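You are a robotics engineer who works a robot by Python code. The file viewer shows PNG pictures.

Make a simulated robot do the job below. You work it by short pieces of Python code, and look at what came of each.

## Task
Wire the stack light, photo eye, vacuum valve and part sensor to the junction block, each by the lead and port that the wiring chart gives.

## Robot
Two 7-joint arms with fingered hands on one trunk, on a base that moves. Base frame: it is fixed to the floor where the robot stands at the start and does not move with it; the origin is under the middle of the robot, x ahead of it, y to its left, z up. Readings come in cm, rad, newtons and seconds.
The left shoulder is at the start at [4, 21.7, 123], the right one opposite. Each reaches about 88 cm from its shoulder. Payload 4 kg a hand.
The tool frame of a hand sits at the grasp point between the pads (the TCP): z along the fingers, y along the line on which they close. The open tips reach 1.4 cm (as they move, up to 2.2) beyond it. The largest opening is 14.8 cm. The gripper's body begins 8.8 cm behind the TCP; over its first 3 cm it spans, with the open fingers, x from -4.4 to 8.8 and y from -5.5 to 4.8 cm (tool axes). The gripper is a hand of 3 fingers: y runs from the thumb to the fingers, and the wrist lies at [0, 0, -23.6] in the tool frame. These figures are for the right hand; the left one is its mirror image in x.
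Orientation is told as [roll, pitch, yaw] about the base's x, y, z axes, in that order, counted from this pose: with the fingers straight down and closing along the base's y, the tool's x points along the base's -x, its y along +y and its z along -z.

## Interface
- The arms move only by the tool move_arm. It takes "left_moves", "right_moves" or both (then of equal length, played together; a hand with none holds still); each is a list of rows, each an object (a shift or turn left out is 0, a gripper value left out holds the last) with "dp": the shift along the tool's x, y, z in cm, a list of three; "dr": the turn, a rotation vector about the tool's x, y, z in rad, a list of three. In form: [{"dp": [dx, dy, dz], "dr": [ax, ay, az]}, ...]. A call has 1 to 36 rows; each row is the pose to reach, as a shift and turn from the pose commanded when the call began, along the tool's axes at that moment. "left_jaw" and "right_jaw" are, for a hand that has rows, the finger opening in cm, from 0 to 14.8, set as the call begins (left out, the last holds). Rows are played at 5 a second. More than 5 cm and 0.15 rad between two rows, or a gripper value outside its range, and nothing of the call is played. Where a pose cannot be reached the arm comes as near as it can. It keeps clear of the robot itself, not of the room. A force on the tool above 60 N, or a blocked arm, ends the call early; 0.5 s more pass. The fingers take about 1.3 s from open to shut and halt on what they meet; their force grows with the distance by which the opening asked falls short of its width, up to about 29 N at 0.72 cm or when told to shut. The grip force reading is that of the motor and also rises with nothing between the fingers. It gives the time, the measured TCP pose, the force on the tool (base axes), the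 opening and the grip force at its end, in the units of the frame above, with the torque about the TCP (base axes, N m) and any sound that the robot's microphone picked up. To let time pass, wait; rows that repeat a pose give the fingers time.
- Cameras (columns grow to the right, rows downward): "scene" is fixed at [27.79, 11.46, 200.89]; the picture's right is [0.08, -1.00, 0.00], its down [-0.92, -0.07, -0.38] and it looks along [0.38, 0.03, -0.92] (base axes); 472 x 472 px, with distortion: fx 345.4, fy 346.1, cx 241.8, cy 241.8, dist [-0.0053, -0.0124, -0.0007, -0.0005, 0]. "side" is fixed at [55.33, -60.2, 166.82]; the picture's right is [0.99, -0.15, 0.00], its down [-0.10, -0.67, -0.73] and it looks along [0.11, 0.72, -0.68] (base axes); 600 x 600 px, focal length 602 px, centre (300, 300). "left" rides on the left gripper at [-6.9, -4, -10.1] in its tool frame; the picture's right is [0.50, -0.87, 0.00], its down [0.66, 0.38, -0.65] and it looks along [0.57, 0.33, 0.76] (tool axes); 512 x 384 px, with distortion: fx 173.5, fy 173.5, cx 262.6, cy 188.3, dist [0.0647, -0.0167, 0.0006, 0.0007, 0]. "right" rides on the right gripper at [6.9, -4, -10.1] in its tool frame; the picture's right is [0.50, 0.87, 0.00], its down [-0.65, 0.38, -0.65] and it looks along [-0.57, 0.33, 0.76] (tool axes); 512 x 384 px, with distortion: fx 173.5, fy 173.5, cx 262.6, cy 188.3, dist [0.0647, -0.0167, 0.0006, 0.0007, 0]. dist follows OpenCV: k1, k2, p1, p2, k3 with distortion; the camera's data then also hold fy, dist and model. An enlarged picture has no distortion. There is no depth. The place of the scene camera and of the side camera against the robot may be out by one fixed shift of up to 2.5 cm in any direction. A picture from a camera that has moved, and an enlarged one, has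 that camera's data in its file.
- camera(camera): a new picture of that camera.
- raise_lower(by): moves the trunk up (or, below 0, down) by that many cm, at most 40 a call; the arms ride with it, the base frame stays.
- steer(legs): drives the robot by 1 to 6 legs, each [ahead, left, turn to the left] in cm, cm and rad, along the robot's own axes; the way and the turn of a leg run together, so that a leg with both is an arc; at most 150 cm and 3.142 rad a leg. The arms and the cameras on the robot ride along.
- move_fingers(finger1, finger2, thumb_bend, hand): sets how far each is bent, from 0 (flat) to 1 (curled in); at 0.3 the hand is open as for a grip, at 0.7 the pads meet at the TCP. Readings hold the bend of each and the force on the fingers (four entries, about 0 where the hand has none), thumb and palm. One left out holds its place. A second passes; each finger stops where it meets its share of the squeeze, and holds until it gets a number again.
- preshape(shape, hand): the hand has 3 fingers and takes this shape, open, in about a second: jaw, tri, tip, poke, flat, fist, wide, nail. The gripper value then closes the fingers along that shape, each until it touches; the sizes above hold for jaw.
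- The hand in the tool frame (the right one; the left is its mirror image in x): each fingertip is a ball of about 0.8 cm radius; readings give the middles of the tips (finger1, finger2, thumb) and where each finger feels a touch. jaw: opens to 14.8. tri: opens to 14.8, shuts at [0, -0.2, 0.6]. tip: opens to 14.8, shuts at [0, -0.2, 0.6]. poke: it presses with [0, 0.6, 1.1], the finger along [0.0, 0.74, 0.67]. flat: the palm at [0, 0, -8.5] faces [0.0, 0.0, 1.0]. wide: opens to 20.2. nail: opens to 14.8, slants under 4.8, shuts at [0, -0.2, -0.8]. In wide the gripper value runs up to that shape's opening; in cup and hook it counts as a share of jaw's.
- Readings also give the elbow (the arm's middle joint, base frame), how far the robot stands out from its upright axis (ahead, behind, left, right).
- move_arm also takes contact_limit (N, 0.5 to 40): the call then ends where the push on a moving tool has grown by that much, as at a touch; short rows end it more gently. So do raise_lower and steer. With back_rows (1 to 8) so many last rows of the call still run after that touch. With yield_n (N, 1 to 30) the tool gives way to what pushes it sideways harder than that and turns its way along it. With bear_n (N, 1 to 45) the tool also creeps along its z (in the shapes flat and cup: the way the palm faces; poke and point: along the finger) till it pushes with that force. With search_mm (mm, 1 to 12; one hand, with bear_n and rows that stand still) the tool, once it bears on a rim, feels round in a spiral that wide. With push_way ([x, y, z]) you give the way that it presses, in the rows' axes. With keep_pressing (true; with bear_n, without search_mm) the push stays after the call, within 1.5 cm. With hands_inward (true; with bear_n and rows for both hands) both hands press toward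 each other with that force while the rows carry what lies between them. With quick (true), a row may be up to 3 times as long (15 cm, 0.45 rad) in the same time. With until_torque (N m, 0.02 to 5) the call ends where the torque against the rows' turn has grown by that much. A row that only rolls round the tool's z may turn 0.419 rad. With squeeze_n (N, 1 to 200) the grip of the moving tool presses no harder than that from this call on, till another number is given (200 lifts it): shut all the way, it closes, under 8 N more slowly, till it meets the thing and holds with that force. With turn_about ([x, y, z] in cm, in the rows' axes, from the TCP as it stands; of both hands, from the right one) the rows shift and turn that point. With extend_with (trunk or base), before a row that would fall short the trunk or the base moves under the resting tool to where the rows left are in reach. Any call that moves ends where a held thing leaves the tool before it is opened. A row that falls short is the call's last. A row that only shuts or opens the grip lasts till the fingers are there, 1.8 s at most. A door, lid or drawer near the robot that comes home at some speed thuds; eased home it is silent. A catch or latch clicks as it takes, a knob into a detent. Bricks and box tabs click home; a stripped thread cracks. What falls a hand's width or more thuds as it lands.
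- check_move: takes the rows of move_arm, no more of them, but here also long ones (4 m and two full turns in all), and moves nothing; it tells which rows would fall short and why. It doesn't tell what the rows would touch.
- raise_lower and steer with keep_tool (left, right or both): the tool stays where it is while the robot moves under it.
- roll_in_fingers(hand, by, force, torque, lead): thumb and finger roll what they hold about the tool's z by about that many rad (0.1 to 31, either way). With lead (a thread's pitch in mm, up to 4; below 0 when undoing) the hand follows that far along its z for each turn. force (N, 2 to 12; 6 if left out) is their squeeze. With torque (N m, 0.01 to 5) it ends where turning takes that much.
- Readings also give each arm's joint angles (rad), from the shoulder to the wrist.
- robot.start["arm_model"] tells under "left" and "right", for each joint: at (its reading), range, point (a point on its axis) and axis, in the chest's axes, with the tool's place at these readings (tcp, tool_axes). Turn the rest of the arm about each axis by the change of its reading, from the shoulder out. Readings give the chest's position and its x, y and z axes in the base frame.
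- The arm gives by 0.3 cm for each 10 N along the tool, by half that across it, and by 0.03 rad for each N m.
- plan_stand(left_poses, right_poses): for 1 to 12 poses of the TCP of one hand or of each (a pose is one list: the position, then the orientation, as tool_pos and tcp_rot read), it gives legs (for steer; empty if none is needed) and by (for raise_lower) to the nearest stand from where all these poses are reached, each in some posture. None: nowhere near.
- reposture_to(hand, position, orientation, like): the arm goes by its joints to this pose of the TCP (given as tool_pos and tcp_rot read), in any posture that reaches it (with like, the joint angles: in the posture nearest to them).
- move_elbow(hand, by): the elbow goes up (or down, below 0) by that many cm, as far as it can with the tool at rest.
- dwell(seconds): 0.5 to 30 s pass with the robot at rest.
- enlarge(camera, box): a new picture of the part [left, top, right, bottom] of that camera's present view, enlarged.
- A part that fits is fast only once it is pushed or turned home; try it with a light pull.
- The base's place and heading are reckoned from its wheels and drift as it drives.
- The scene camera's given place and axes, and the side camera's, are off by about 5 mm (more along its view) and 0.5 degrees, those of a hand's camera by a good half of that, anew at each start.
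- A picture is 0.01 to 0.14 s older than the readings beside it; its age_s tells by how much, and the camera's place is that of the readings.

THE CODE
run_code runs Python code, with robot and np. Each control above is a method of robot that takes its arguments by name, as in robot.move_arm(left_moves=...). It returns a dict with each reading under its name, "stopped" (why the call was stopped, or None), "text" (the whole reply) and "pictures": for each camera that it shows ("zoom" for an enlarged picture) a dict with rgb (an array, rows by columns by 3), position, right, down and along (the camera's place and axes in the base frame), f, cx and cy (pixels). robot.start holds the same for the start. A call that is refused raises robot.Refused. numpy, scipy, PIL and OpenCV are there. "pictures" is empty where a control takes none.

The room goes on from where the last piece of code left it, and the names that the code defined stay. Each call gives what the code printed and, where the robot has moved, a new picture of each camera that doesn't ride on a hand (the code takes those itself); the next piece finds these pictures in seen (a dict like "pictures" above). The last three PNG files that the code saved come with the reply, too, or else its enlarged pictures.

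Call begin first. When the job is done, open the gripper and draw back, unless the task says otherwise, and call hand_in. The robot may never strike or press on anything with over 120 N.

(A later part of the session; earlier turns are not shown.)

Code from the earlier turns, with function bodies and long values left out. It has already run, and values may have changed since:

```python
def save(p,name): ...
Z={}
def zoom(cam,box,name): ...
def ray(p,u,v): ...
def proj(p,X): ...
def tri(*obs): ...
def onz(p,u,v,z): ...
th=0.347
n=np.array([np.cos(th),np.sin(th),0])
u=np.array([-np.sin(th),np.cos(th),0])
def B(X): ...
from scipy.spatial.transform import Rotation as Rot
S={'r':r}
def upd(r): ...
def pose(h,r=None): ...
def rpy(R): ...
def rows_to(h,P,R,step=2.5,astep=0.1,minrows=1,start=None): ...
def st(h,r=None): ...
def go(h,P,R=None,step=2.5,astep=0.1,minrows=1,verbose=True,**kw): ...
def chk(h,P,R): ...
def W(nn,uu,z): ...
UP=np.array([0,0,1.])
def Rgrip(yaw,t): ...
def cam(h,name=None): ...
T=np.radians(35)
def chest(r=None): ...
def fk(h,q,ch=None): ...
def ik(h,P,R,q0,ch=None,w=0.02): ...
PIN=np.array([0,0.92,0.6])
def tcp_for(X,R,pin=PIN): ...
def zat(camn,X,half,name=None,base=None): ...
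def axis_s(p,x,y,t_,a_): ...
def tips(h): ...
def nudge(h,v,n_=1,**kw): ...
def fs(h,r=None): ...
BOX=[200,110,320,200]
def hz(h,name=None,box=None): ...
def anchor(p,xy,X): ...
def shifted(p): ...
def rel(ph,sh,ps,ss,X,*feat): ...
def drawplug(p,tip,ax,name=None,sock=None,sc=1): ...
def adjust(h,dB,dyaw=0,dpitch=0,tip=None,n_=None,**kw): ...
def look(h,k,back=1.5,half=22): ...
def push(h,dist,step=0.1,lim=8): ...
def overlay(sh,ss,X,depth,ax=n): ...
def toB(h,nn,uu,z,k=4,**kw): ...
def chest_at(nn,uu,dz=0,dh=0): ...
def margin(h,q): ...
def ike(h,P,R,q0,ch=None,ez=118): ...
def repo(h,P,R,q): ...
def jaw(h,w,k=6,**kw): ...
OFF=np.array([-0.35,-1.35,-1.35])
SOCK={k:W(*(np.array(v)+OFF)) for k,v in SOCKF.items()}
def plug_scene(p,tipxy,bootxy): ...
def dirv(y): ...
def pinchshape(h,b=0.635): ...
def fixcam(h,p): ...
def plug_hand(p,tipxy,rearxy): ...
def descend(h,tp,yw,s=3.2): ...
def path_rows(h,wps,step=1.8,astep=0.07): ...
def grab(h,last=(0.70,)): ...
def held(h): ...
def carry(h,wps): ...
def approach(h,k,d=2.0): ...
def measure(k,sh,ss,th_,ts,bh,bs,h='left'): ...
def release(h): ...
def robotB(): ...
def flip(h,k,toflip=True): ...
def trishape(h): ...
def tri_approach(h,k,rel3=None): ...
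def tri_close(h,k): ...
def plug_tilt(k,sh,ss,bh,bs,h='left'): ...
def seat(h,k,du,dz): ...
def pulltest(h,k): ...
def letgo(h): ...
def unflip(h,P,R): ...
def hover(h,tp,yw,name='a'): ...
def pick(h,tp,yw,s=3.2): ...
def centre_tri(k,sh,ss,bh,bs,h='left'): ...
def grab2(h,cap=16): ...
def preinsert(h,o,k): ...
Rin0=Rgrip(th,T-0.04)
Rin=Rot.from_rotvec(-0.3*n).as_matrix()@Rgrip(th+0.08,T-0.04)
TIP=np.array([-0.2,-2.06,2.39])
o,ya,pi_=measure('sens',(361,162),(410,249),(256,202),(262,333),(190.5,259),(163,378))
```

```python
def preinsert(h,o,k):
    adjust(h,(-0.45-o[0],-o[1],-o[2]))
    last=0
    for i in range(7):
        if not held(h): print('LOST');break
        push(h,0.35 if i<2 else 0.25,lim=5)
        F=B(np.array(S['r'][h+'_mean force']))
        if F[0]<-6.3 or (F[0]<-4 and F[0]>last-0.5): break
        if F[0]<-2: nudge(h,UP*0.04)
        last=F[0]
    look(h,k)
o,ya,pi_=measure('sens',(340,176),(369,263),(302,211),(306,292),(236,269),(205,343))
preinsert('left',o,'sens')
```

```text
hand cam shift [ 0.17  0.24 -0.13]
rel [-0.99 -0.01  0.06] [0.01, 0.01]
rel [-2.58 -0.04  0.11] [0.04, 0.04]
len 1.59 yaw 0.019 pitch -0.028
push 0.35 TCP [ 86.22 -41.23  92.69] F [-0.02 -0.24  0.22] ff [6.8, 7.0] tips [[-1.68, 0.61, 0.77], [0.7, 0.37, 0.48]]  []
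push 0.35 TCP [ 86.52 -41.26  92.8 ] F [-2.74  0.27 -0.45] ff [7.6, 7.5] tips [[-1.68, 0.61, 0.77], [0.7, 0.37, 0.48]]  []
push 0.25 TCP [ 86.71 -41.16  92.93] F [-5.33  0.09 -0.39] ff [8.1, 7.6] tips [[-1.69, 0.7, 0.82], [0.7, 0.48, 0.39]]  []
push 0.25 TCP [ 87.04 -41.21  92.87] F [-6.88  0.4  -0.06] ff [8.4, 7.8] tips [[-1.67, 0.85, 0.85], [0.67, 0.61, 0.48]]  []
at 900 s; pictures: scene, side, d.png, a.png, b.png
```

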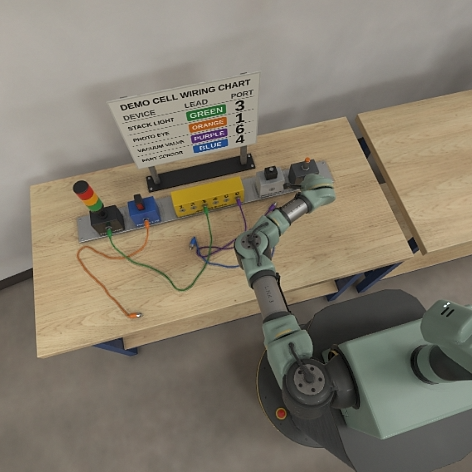

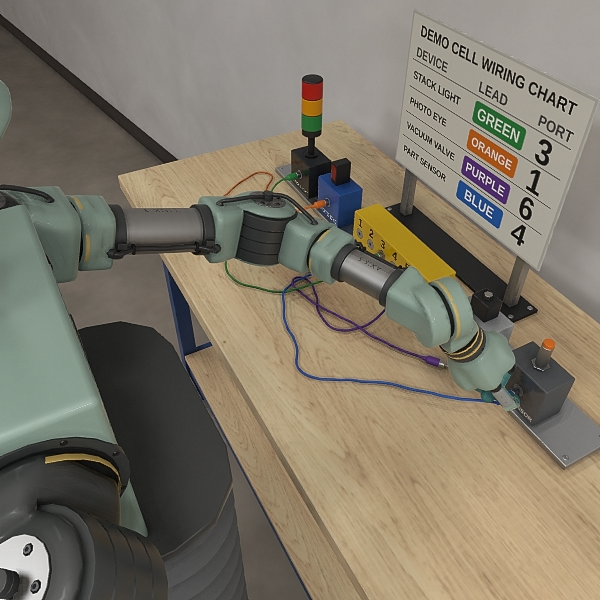

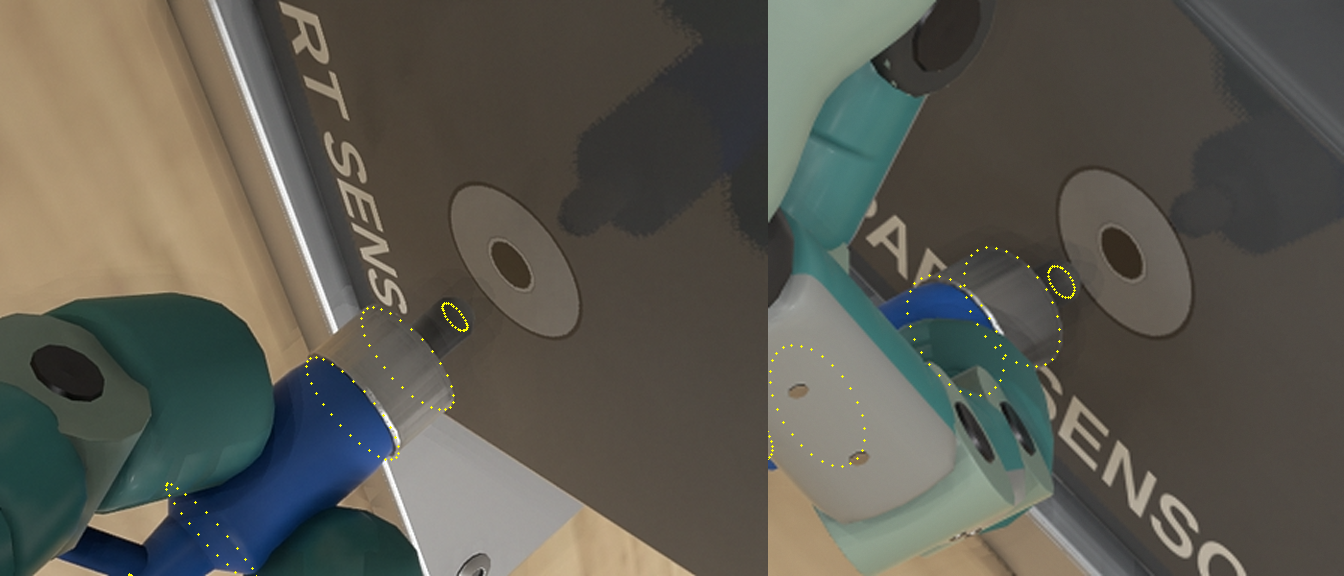

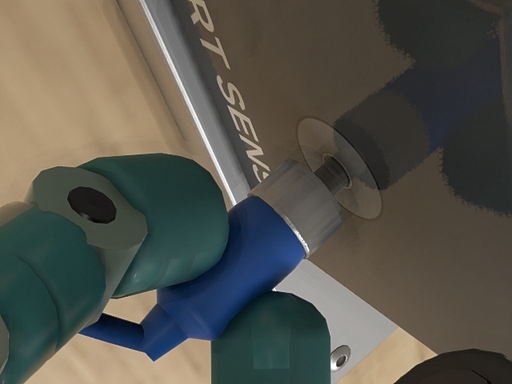

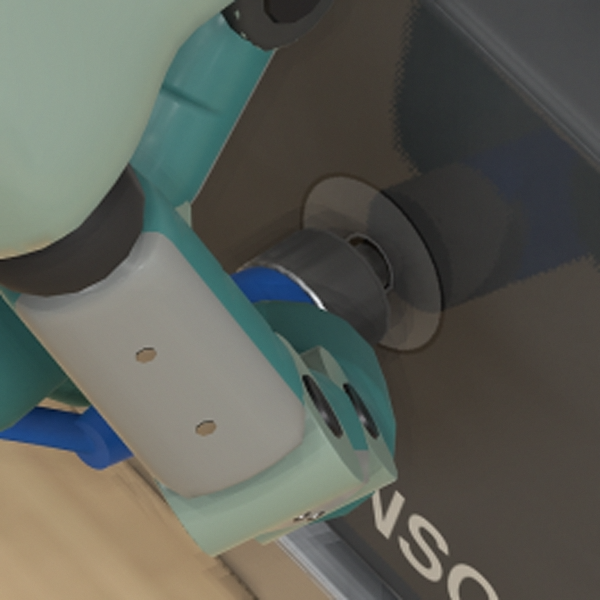

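```python
def release(h,b1=0.64,b2=0.64):
    push(h,0.15,lim=5)
    F=B(np.array(S['r'][h+'_mean force']))
    nudge(h,n*(F[0]+1.0)*0.075-UP*0.08,4)
    upd(robot.dwell(seconds=0.5));st(h)
    upd(robot.move_fingers(finger1=b1,finger2=b2,hand=h));fs(h)
    Ra=pose(h)[1];up=np.cross(Ra[:,0],n);up*=np.sign(up[2])
    nudge(h,up*4-n*1,5,contact_limit=3);st(h)
release('left',0.61,0.66)
go('left',W(72,-36,106),Rgrip(th,0.8))
trishape('left')
zat('side',SOCK['sens']-4*n-W(*OFF),45,'a');zat('scene',SOCK['sens']-5*n-W(*OFF),30,'b')
```

```text
push 0.15 TCP [ 86.93 -41.25  92.89] F [-8.36  0.43  0.49] ff [8.7, 7.7] tips [[-1.67, 0.85, 0.85], [0.67, 0.61, 0.48]]  []
left pos [95.55, -9.2, 92.82] B [ 86.73 -41.15  92.82] rpy [-0.587, 0.304, 1.983] F [-0.67, -0.9, 0.31] stop None
tips [[-2.14, 1.27, 0.6], [1.25, 0.78, 0.69]] bend [0.61, 0.66, 1.0] ff [0.0, 0.0, 0.1, 0.0, 0.0, 0.0] touch None grip 0.1 F [-0.3, 0.2, -0.4] None
left pos [94.43, -8.35, 96.63] B [ 85.96 -39.97  96.63] rpy [-0.587, 0.303, 1.985] F [0.3, 0.3, -0.5] stop None
left pos [79.9, -9.5, 106.02] B [ 71.91 -36.11 106.02] rpy [-0.801, 0.001, 1.913] F [-0.2, -0.7, 0.4] stop None
   err [ 0.05  0.13 -0.02] 0.005
at 912 s; pictures: scene, side, a.png, b.png
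```

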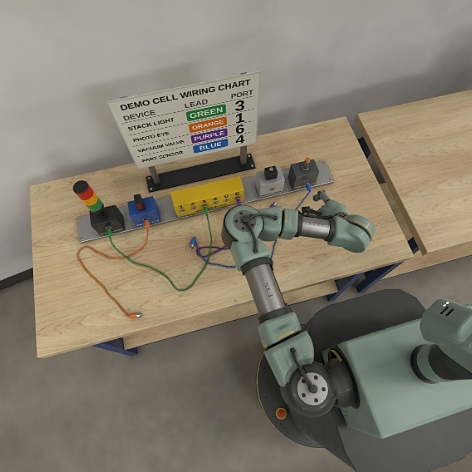

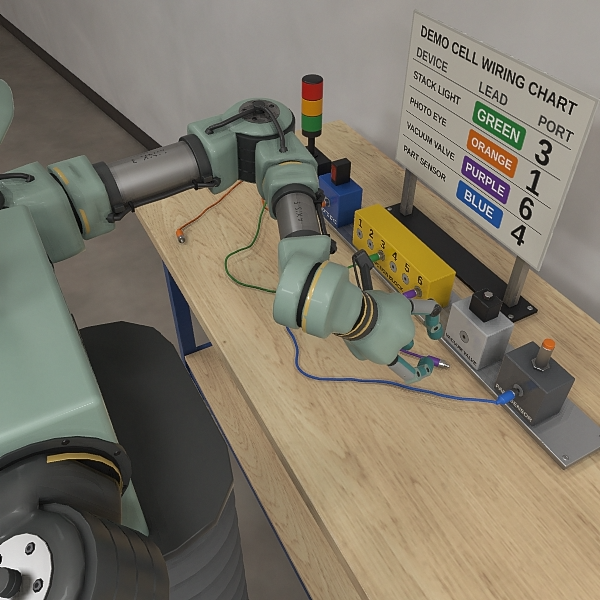

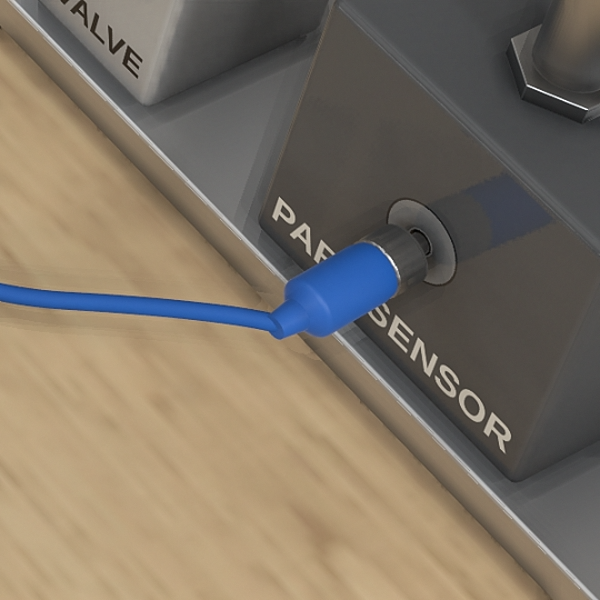

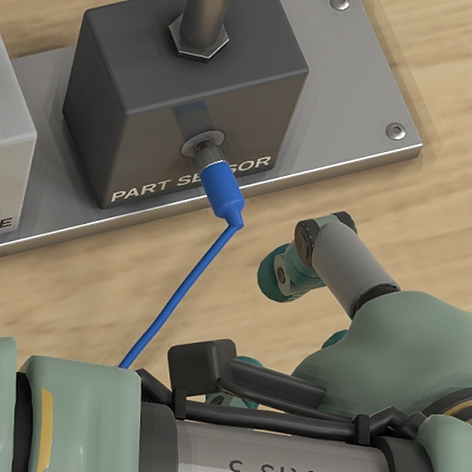

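```python
REL3=np.array([-3.5,-0.3,0.2])
tri_approach('left','sens')
```

```text
left pos [94.86, -9.39, 91.55] B [ 86.01 -41.09  91.55] rpy [-1.295, 0.004, 1.919] F [0.5, 0.4, 0.3] stop None
   err [ 0.09 -0.08  0.  ] 0.005
tips [[-1.98, 1.19, 0.66], [1.98, 1.01, 0.6]] bend [0.62, 0.62, 0.62] ff [0.1, 0.0, 0.1, 0.0, 0.0, 0.1] touch None grip 0.2 F [0.5, 0.4, 0.3] None
[1.304, -0.091, -2.135, 1.337, 0.562, -1.684, -0.504] [ 59.6  -17.91 113.73]
at 920 s; pictures: scene, side, a.png, b.png
```

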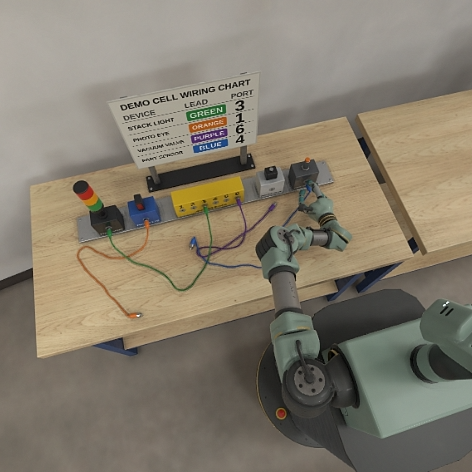

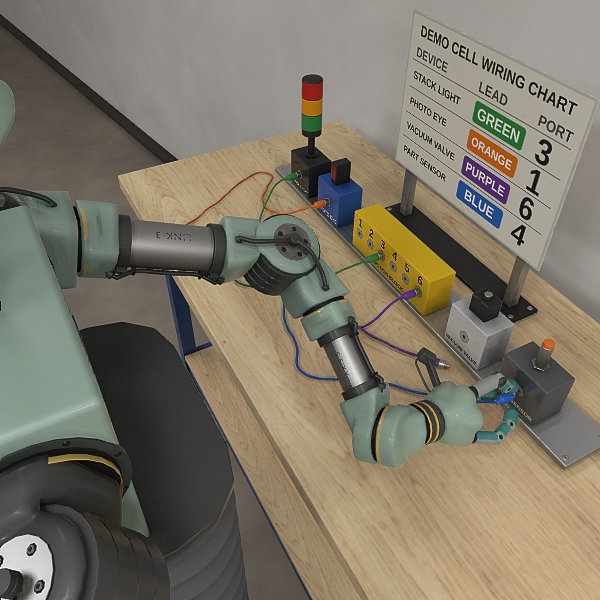

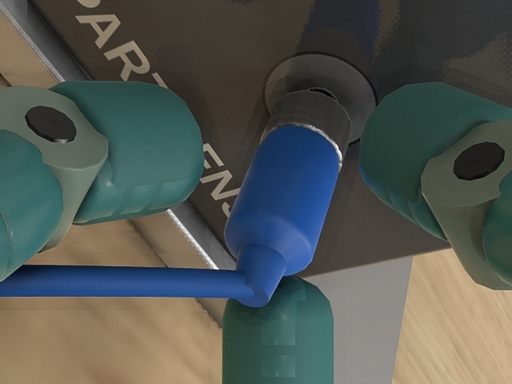

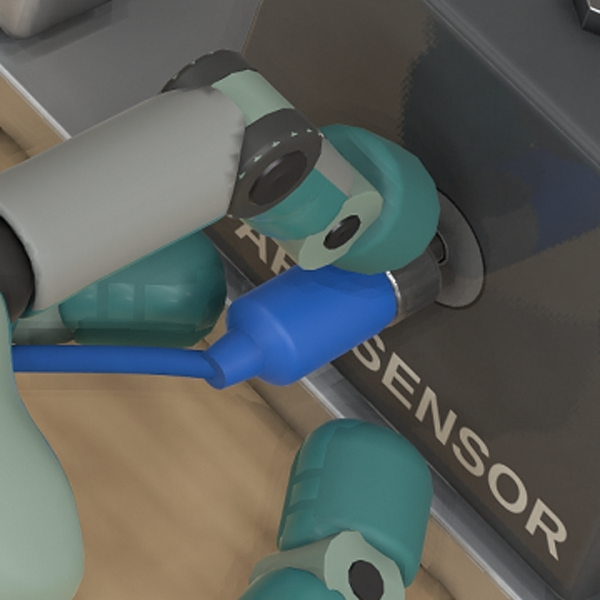

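```python
du,dz=centre_tri('sens',(320,96),(437,246),(253,291),(216,371))
tri_close('left','sens')
```

```text
hand cam shift [-0.06 -0.02 -0.1 ]
rel [-4.58 -0.14 -0.18] [0.01, 0.01]
off axis [-0.09 -0.12] move [ 0.   -0.14  0.08]
tips [[-1.28, 0.78, 0.74], [1.13, 0.75, 0.57]] bend [0.66, 0.67, 0.68] ff [5.4, 4.4, 0.0, 0.0, 5.5, 0.1] touch [[-0.84, 0.51, 0.6], [0.62, 0.59, 0.54], [-0.07, -0.69, 0.77]] grip 3.8 F [0.1, -0.2, 0.6] None
left pos [94.99, -9.66, 91.7] B [ 86.04 -41.39  91.7 ] rpy [-1.295, 0.004, 1.919] F [-0.15, 0.07, 0.5] stop None
at 924 s; pictures: scene, side, a.png, b.png
```

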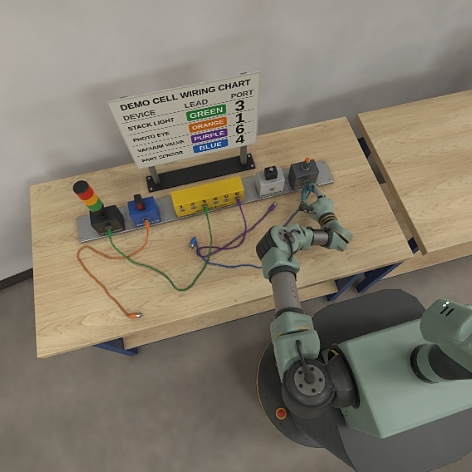

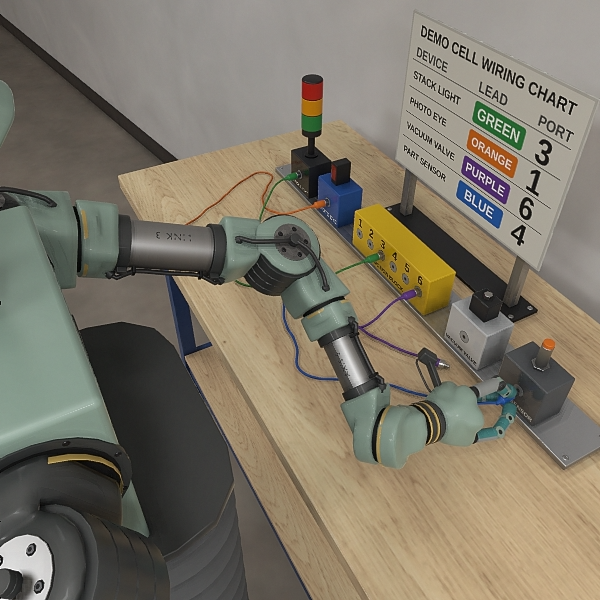

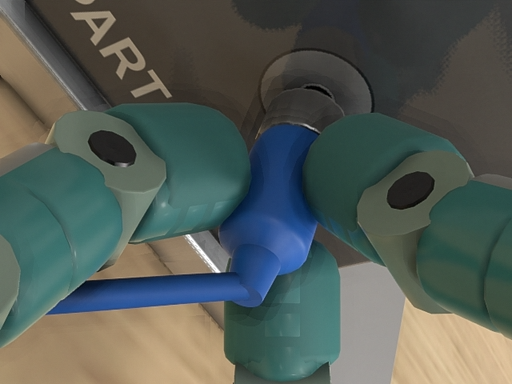

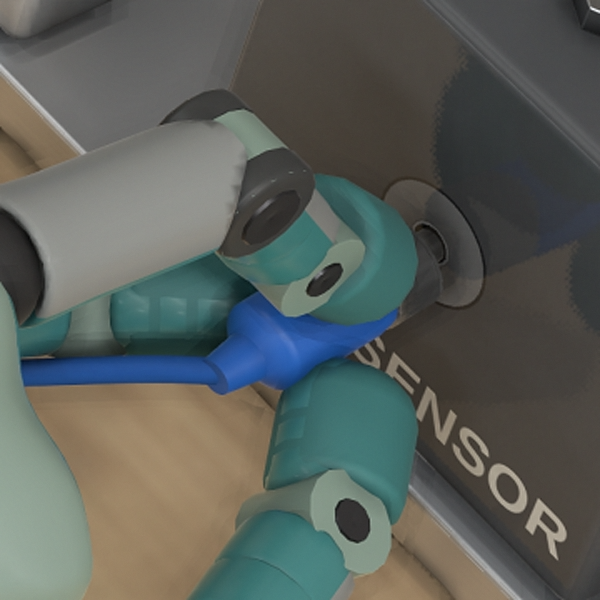

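```python
du,dz=plug_tilt('sens',(317,93),(433,243),(247,291),(217,376))
if seat('left','sens',du,dz-0.1): pulltest('left','sens')
```

```text
hand cam shift [-0.06 -0.06 -0.06]
rel [-4.55 -0.24 -0.29] [0.03, 0.03]
grip point off axis -0.17074180943616585 -0.20095438689916084
tips [[-1.12, 0.68, 0.64], [1.01, 0.44, 0.45]] bend [0.67, 0.69, 0.68] ff [26.4, 24.7, 0.0, 0.1, 25.4, 0.0] touch [[-0.84, 0.5, 0.6], [0.47, 0.4, 0.53], [-0.08, -0.56, 0.77]] grip 29.0 F [2.1, 1.1, 0.5] None
left pos [94.99, -9.44, 91.88] B [ 86.12 -41.18  91.88] rpy [-1.295, 0.004, 1.919] F [1.83, 0.29, 0.05] stop None
push 0.25 TCP [ 86.15 -41.2   91.92] F [-2.17 -0.31  0.1 ] ff [27.3, 25.6] tips [[-1.12, 0.68, 0.64], [0.96, 0.53, 0.48]]  []
push 0.25 TCP [ 86.22 -41.21  92.02] F [-5.23  0.09  0.87] ff [26.9, 27.4] tips [[-1.19, 0.81, 0.58], [0.96, 0.53, 0.48]]  []
push 0.25 TCP [ 86.39 -41.07  91.89] F [-8.38  0.97  1.41] ff [27.2, 28.6] tips [[-1.11, 0.79, 0.61], [1.1, 0.45, 0.54]]  []
push 0.25 TCP [ 86.35 -41.23  91.95] F [-11.71   0.44   1.49] ff [27.7, 29.1] tips [[-1.03, 0.88, 0.58], [1.1, 0.45, 0.54]]  []
push 0.25 TCP [ 87.12 -40.78  92.15] F [-7.85  3.52  3.37] ff [25.9, 0.1] tips [[-0.04, 1.68, 0.36], [1.01, -0.61, 0.21]]  ['heard: snap']
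push 0.25 TCP [ 87.15 -40.8   92.14] F [-10.5    7.48   5.54] ff [26.2, 0.1] tips [[-0.02, 1.64, 0.27], [0.99, -0.67, 0.18]]  []
SNAP True
push -0.5 TCP [ 87.11 -40.74  92.16] F [-2.81  5.75  3.19] ff [25.5, 0.0] tips [[-0.02, 1.64, 0.27], [0.99, -0.67, 0.18]]  []
push -0.36562396234972716 TCP [ 87.02 -40.84  92.14] F [4.26 4.66 1.99] ff [24.7, 0.0] tips [[-0.02, 1.64, 0.27], [0.99, -0.67, 0.18]]  []
push 0.7 TCP [ 87.13 -40.85  92.18] F [-6.11  6.37  3.84] ff [25.4, 0.1] tips [[0.07, 1.71, 0.27], [0.99, -0.67, 0.18]]  []
push -0.2554418052983317 TCP [ 87.1  -40.84  92.18] F [-2.3   6.01  3.16] ff [25.3, 0.0] tips [[0.07, 1.71, 0.27], [0.99, -0.67, 0.18]]  []
at 941 s; pictures: scene, side, a.png, b.png
```

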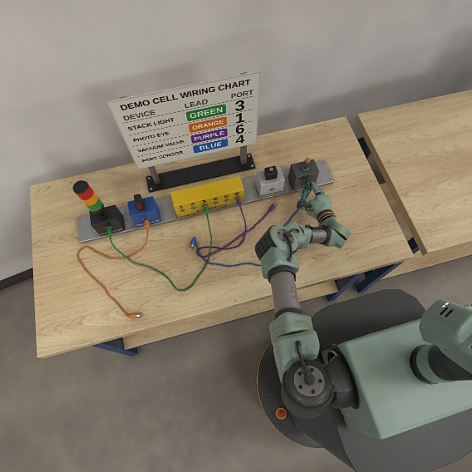

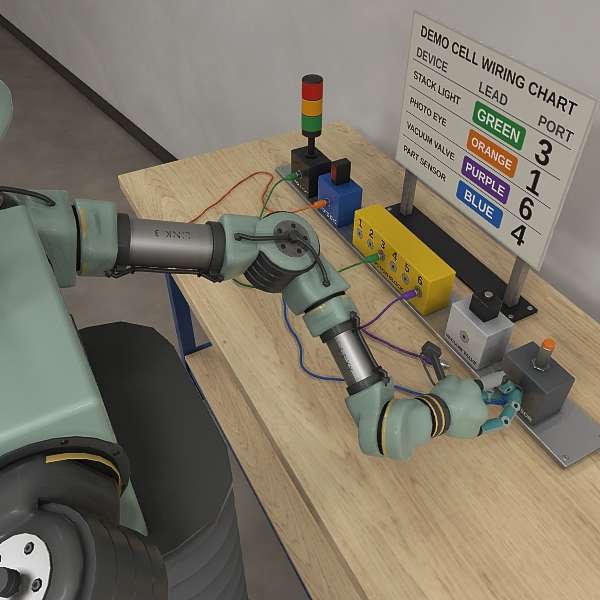

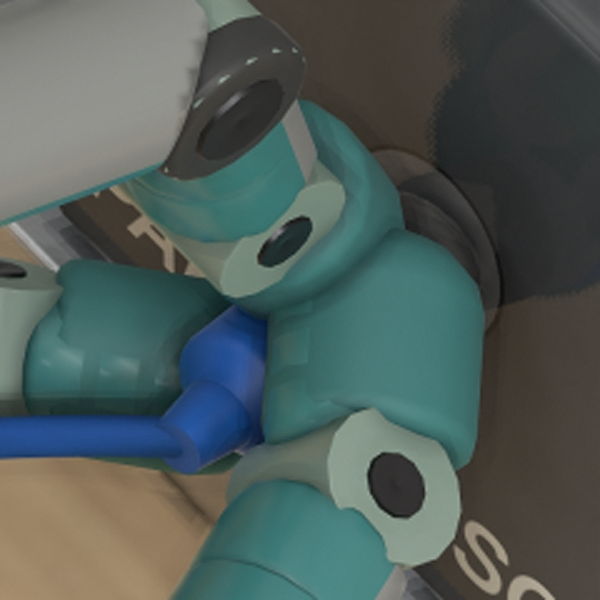

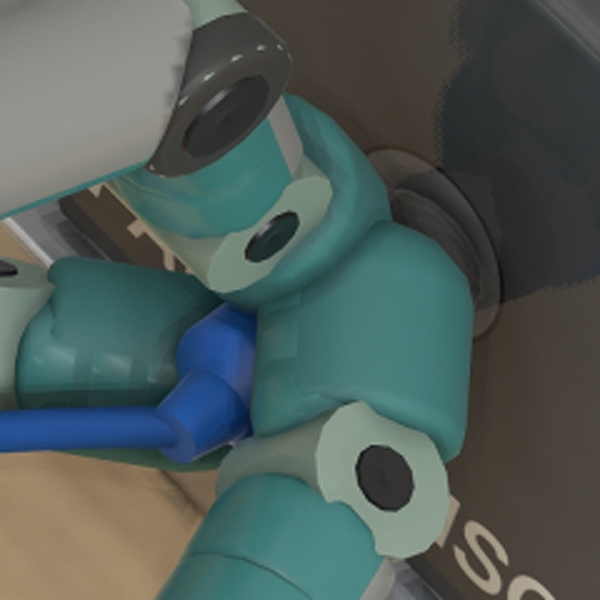

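```python
jaw('left',3.0,k=7);fs('left');st('left')
look('left','sens',back=3,half=30)
zat('side',SOCK['sens']-2*n-W(*OFF),20,'c')
```

```text
tips [[-1.97, 1.18, 0.67], [1.97, 1.23, 0.59]] bend [0.62, 0.62, 0.62] ff [0.0, 0.0, 0.1, 0.0, 0.0, 0.0] touch None grip 0.1 F [1.3, 0.9, 0.1] None
left pos [95.78, -8.61, 92.21] B [ 87.14 -40.67  92.21] rpy [-1.306, -0.006, 1.926] F [-0.47, 0.19, 0.31] stop None
at 945 s; pictures: scene, side, a.png, b.png, c.png
```

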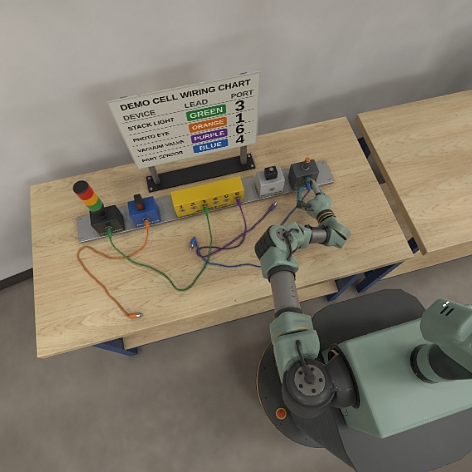

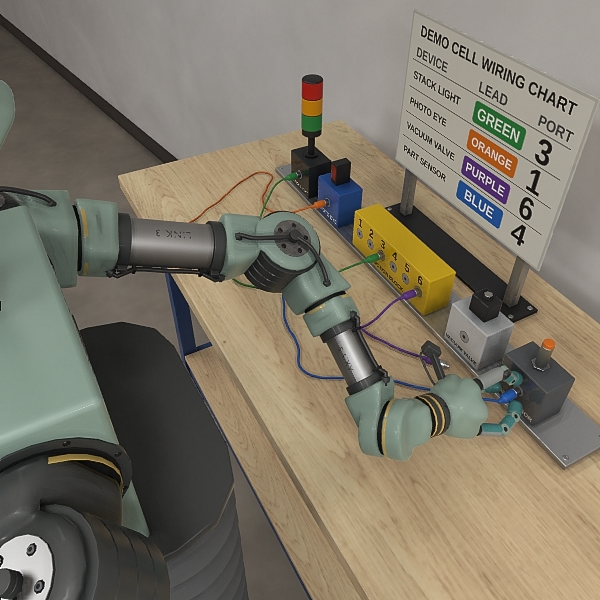

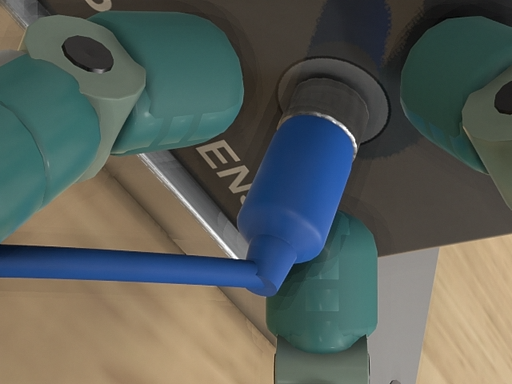

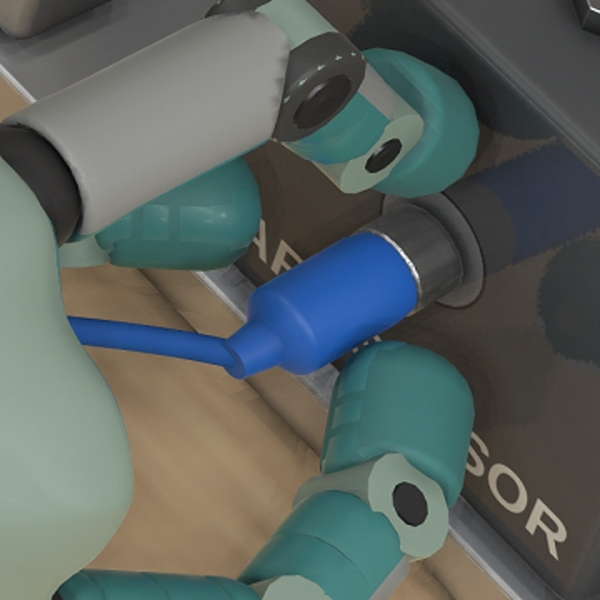

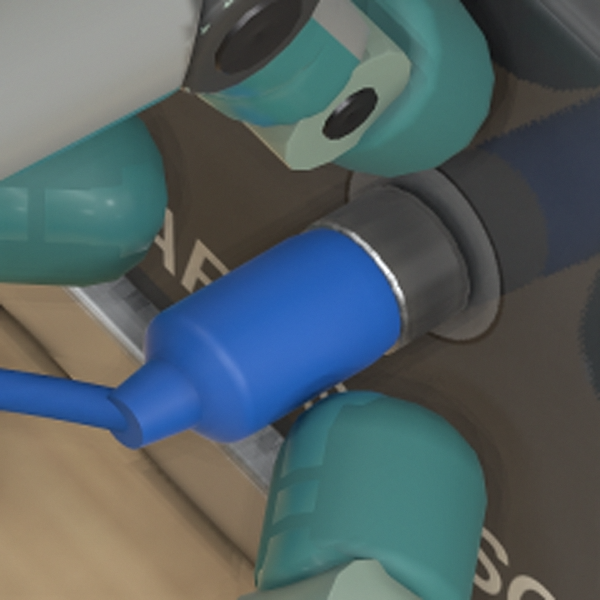

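```python
out,A,Bc=rel(fixcam('left',Z['a']),(333,101),Z['b'],(433,243),SOCK['sens'],((319,137),(385,272)),((260,277),(234,359)))
toB('left',86.65,-41.3,91.85);st('left')
jaw('left',0,k=10,squeeze_n=6);fs('left')
jaw('left',0,k=6,squeeze_n=18);fs('left');st('left')
for i in range(5):
    push('left',0.25,lim=15)
    F=B(np.array(S['r']['left_mean force']))
    if F[0]<-14 or abs(F[1])>3 or abs(F[2])>3.5: break
zat('side',SOCK['sens']-2*n-W(*OFF),20,'a')
pulltest('left','sens')
```

```text
hand cam shift [ 0.01  0.2  -0.19]
rel [-0.96 -0.02 -0.08] [0.03, 0.03]
rel [-3.99 -0.06 -0.36] [0.02, 0.02]
len 3.04 yaw 0.014 pitch 0.094
left pos [95.58, -9.8, 91.68] B [ 86.55 -41.72  91.68] rpy [-1.293, -0.001, 1.92] F [-0.5, 0.7, 0.3] stop None
tips [[-1.78, 1.0, 0.58], [0.57, 0.33, 0.59]] bend [0.64, 0.71, 0.68] ff [3.9, 3.4, 0.0, 0.0, 3.9, 0.0] touch [[-1.37, 0.56, 0.31], [-0.05, 0.11, 0.6], [-0.37, -0.72, 0.75]] grip 4.6 F [0.2, -0.8, 0.7] None
tips [[-1.64, 1.03, 0.51], [0.51, 0.17, 0.49]] bend [0.64, 0.71, 0.68] ff [14.7, 13.8, 0.0, 0.0, 14.8, 0.0] touch [[-1.32, 0.6, 0.35], [0.01, -0.05, 0.47], [-0.22, -0.61, 0.61]] grip 17.7 F [2.0, -0.7, 0.8] None
left pos [95.66, -9.86, 91.63] B [ 86.61 -41.8   91.63] rpy [-1.296, -0.002, 1.915] F [2.03, -0.45, 0.75] stop None
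push 0.25 TCP [ 86.66 -41.81  91.6 ] F [-2.34 -1.44  2.16] ff [15.3, 15.9] tips [[-1.64, 1.03, 0.51], [0.48, 0.25, 0.49]]  []
push 0.25 TCP [ 86.82 -41.71  91.47] F [-6.06 -0.81  1.17] ff [15.9, 16.5] tips [[-1.64, 1.03, 0.51], [0.48, 0.25, 0.49]]  []
push 0.25 TCP [ 86.81 -41.83  91.57] F [-9.75 -0.59  1.34] ff [16.1, 17.1] tips [[-1.64, 1.03, 0.51], [0.48, 0.25, 0.49]]  []
push 0.25 TCP [ 86.87 -41.93  91.52] F [-13.37  -0.45   2.13] ff [16.7, 17.5] tips [[-1.64, 1.03, 0.51], [0.48, 0.25, 0.49]]  []
push 0.25 TCP [ 87.06 -42.03  91.58] F [-17.13   0.27   2.23] ff [17.5, 18.5] tips [[-1.63, 1.06, 0.58], [0.34, 0.18, 0.38]]  []
push -0.5 TCP [ 86.86 -41.96  91.53] F [-8.14 -1.63  1.24] ff [16.9, 18.3] tips [[-1.63, 1.06, 0.58], [0.34, 0.18, 0.38]]  []
push -0.5 TCP [ 86.94 -41.83  91.59] F [ 0.04 -2.29  0.08] ff [15.8, 17.2] tips [[-1.63, 1.01, 0.48], [0.34, 0.18, 0.38]]  []
push -0.2228320778243872 TCP [ 86.74 -41.79  91.75] F [ 4.97 -2.45  0.63] ff [15.2, 16.1] tips [[-1.58, 1.08, 0.62], [0.34, 0.18, 0.38]]  []
push 0.7 TCP [ 86.96 -41.93  91.54] F [-6.22 -1.22  2.08] ff [15.6, 16.9] tips [[-1.71, 1.01, 0.51], [0.34, 0.18, 0.38]]  []
push -0.2607505722378821 TCP [ 86.94 -41.94  91.56] F [-3.77 -1.5   0.76] ff [15.8, 16.9] tips [[-1.71, 1.01, 0.51], [0.34, 0.18, 0.38]]  []
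at 965 s; pictures: scene, side, a.png, b.png
```

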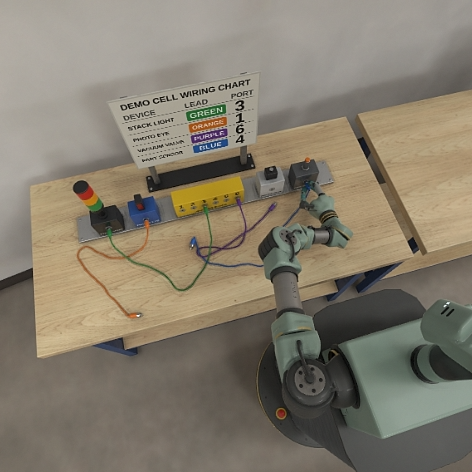

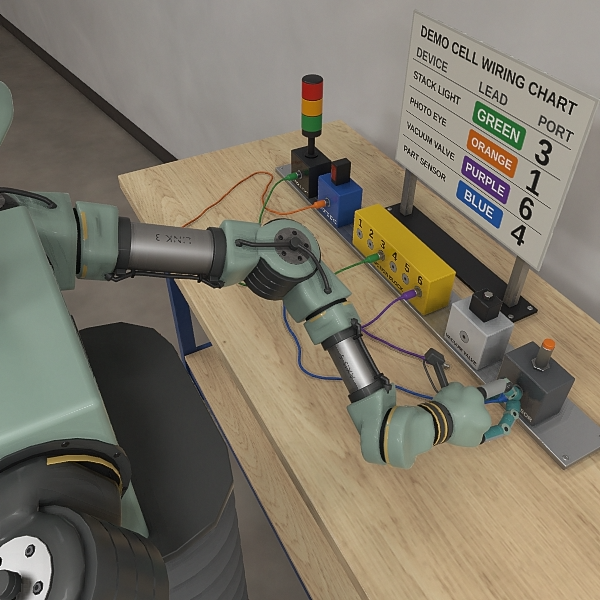

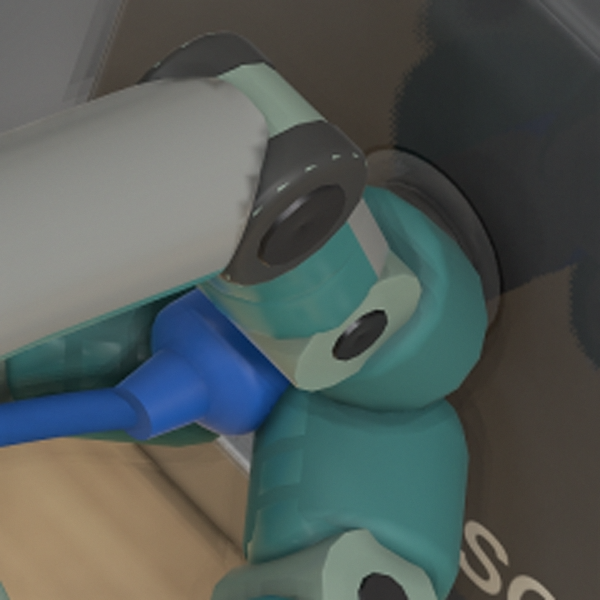

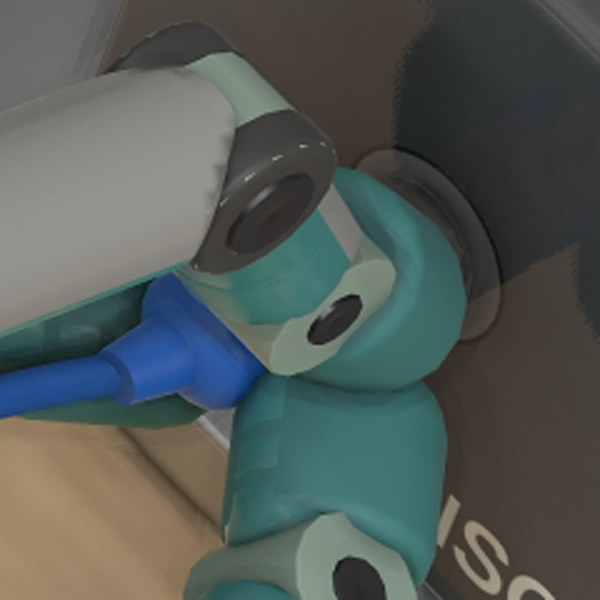

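```python
Rin=Rin0; TIP=np.array([0,-2.06,2.39])
st('left');fs('left')
jaw('left',3.0,k=6);fs('left');st('left')
```

```text
left pos [96.02, -9.87, 91.56] B [ 86.94 -41.94  91.56] rpy [-1.298, 0.001, 1.912] F [-3.04, -2.69, 0.76] stop None
tips [[-1.71, 1.01, 0.51], [0.34, 0.18, 0.38]] bend [0.64, 0.72, 0.68] ff [15.8, 16.9, 0.0, 0.0, 16.8, 0.0] touch [[-1.32, 0.61, 0.42], [-0.02, -0.03, 0.4], [-0.25, -0.54, 0.49]] grip 18.2 F [-2.5, -1.8, 1.2] None
tips [[-2.07, 1.18, 0.6], [2.03, 1.2, 0.58]] bend [0.62, 0.62, 0.62] ff [0.1, 0.0, 0.0, 0.1, 0.0, 0.0] touch None grip 0.1 F [0.1, -0.6, -0.2] None
left pos [96.19, -9.71, 91.54] B [ 87.15 -41.84  91.54] rpy [-1.298, 0.001, 1.914] F [-0.56, -0.64, 0.14] stop None
at 967 s; pictures: scene, side
```

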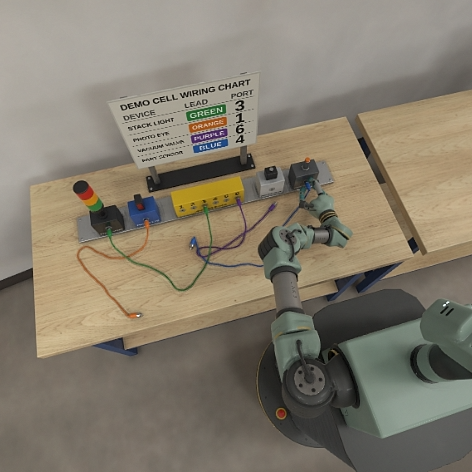

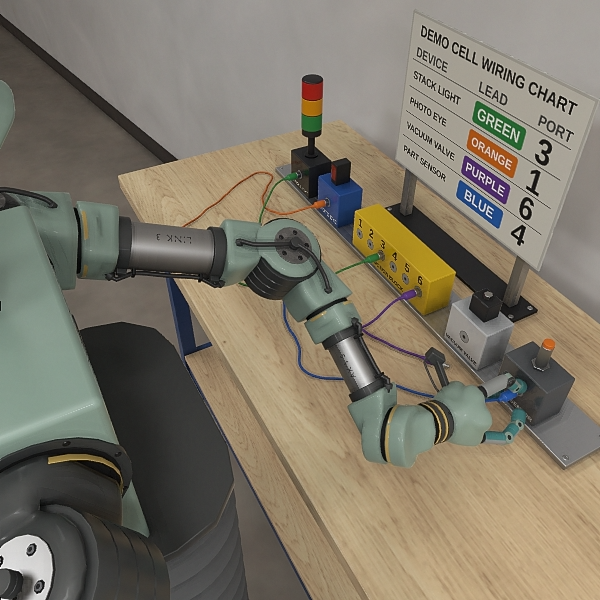

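```python
nudge('left',u*0.65,3,contact_limit=3);fs('left')
nudge('left',UP*5-n*1,8,contact_limit=4);st('left')
go('left',W(72,-36,108),Rgrip(th,0.9))
zat('side',SOCK['sens']-2*n-W(*OFF),25,'a')
zat('scene',W(76,-5,87),50,'b')
zat('side',W(78,-8,87),70,'c')
```

```text
tips [[-2.07, 1.18, 0.6], [2.03, 1.2, 0.58]] bend [0.62, 0.62, 0.62] ff [0.0, 0.1, 0.0, 0.0, 0.0, 0.0] touch None grip 0.0 F [-0.1, -0.4, -0.3] None
left pos [94.99, -9.44, 96.6] B [ 86.12 -41.18  96.6 ] rpy [-1.298, 0.001, 1.914] F [-0.8, 0.6, -0.3] stop None
left pos [79.84, -9.21, 108.02] B [ 71.95 -35.81 108.02] rpy [-0.898, 0.001, 1.924] F [0.1, -0.1, 0.2] stop None
   err [ 0.11 -0.16 -0.02] 0.007
at 973 s; pictures: scene, side, a.png, b.png, c.png
```

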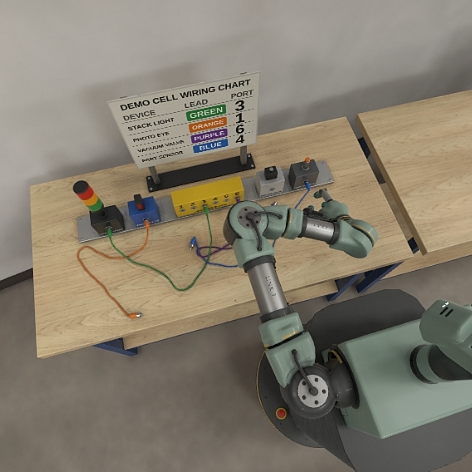

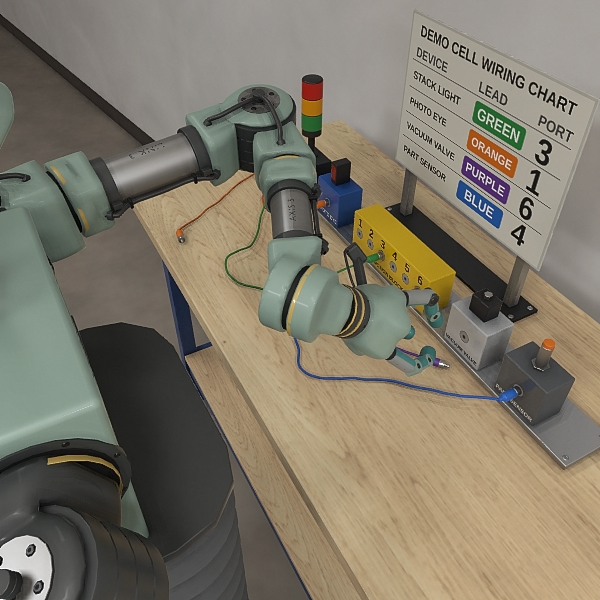

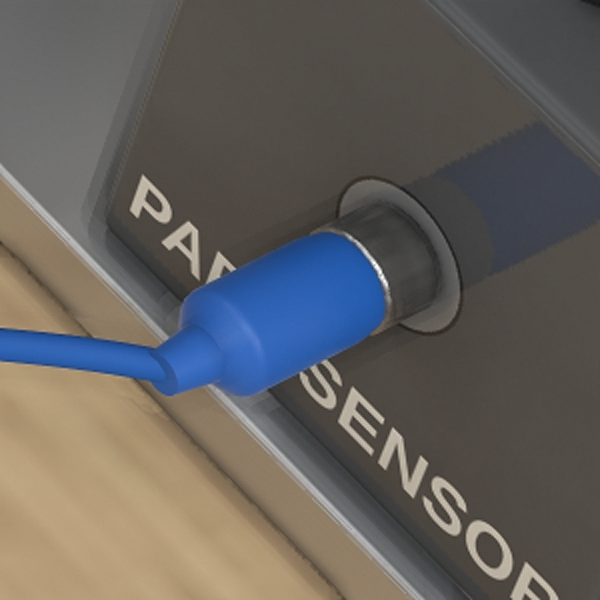

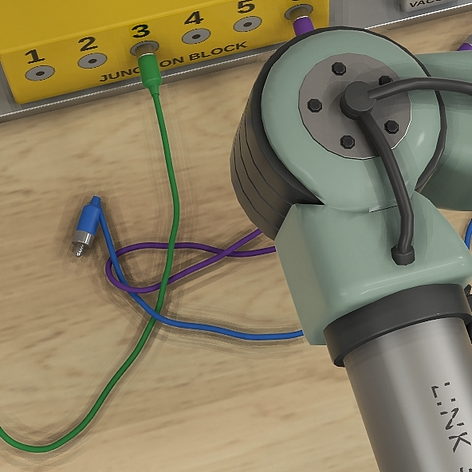

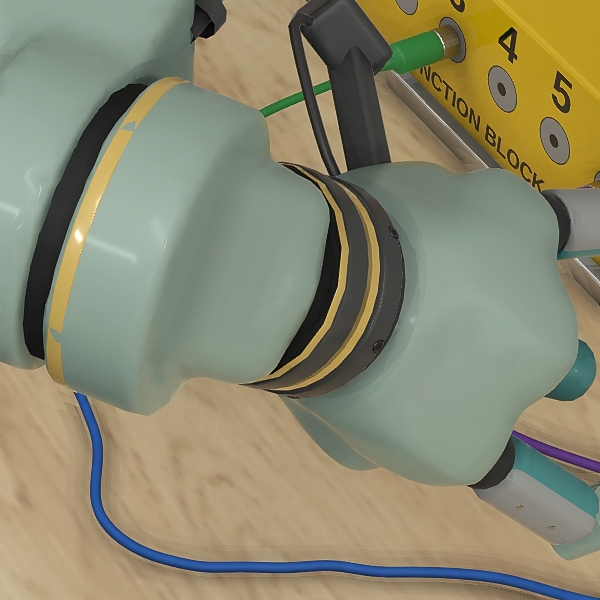

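```python
tp,yw=plug_scene(Z['b'],(77,257),(97,197))
go('left',W(66,-52,112),Rgrip(th-0.3,0.9))
zat('scene',W(76,0,87),22,'a')
zat('scene',W(76,-12,87),50,'b')
zat('side',W(76,0,87),35,'c')
```

```text
tip [76.7   5.6  86.65] len 4.99 yaw rel 2.623
left pos [79.71, -26.49, 111.91] B [ 65.95 -52.02 111.91] rpy [-0.899, 0.004, 1.613] F [0.5, -0.2, -0.5] stop None
   err [0.04 0.03 0.09] 0.006
at 975 s; pictures: scene, side, a.png, b.png, c.png
```

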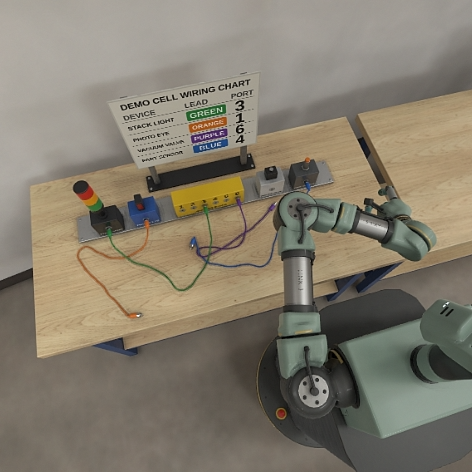

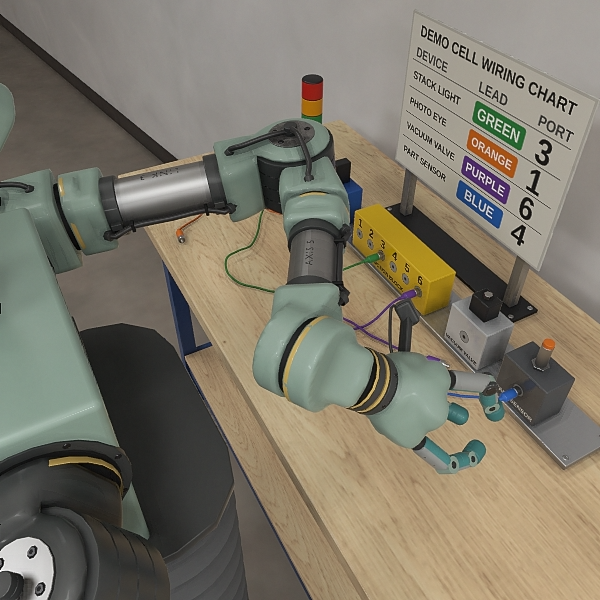

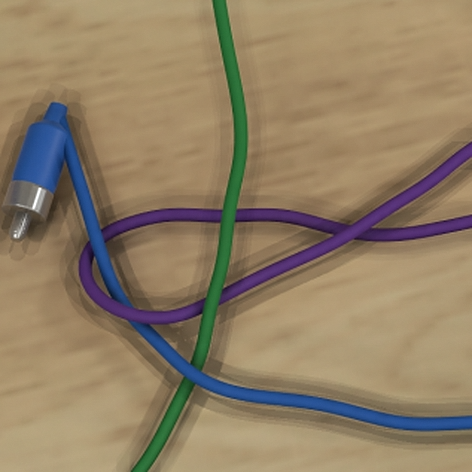

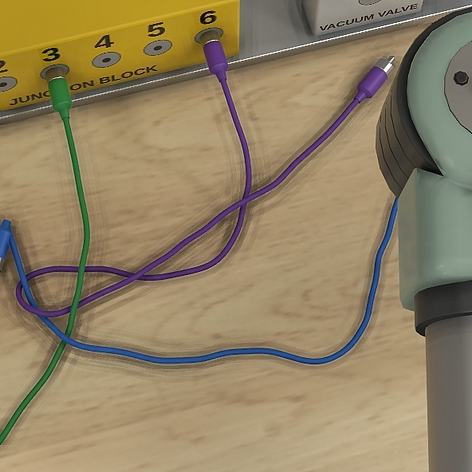

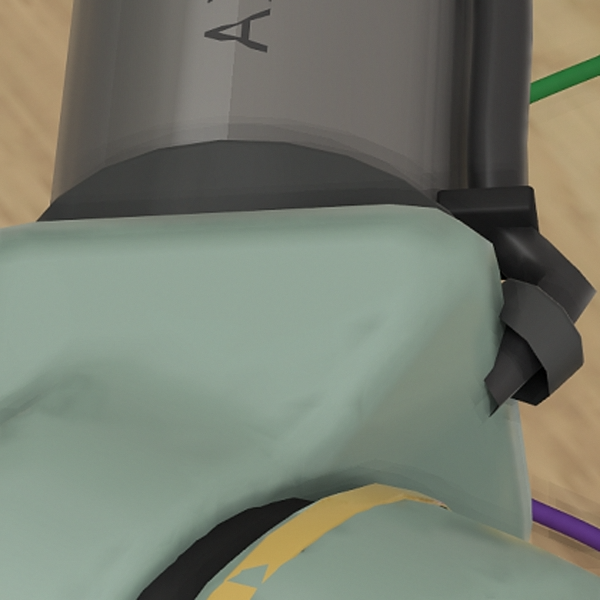

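```python
print([j['range'] for j in robot.start['arm_model']['left']['joints']] if 'joints' in robot.start['arm_model']['left'] else robot.start['arm_model']['left'])
print(PIN,BOX,S['r']['left_joint angles'],robotB())
tp,yw=plug_scene(Z['a'],(18,238),(59,104))
```

```text
{'at': [-0.38816, 2.21692, 0.40247, 1.89874, -1.49173, 1.58755, -1.5235], 'range': [[-1.15192, 2.96706], [-0.40143, 2.56563], [-2.56563, 2.56563], [0.03491, 2.51327], [-2.86234, 2.86234], [-2.86234, 2.86234], [-3.00197, 3.00197]], 'point': [[3.57, 14.64, 0.1], [3.57, 21.65, 0.1], [6.04, 30.4, 6.21], [14.74, 50.1, 20.32], [23.84, 47.87, 19.79], [39.81, 38.8, 15.4], [39.85, 38.8, 9.9]], 'axis': [[0.0, -1.0, 0.0], [0.9269, 0.0, -0.3752], [-0.2259, -0.7984, -0.5582], [0.0874, 0.5541, -0.8279], [-0.8457, 0.4804, 0.2322], [0.0373, 0.865, 0.5004], [-0.0063, 0.0001, 1.0]], 'slides': [False, False, False, False, False, False, False], 'tcp': [39.96, 38.8, -8.17], 'tool_axes': [[-1.0, -0.0005, -0.0063], [-0.0005, 1.0, -0.0001], [0.0063, -0.0001, -1.0]]}
[0.   0.92 0.6 ] [200, 110, 320, 200] [1.698, -0.164, -1.593, 1.984, 1.527, -2.124, -0.6] [ 21.04 -33.82   0.  ]
tip [76.77  5.45 86.65] len 4.88 yaw rel 2.646
at 975 s; pictures: none, as the robot has not moved
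```

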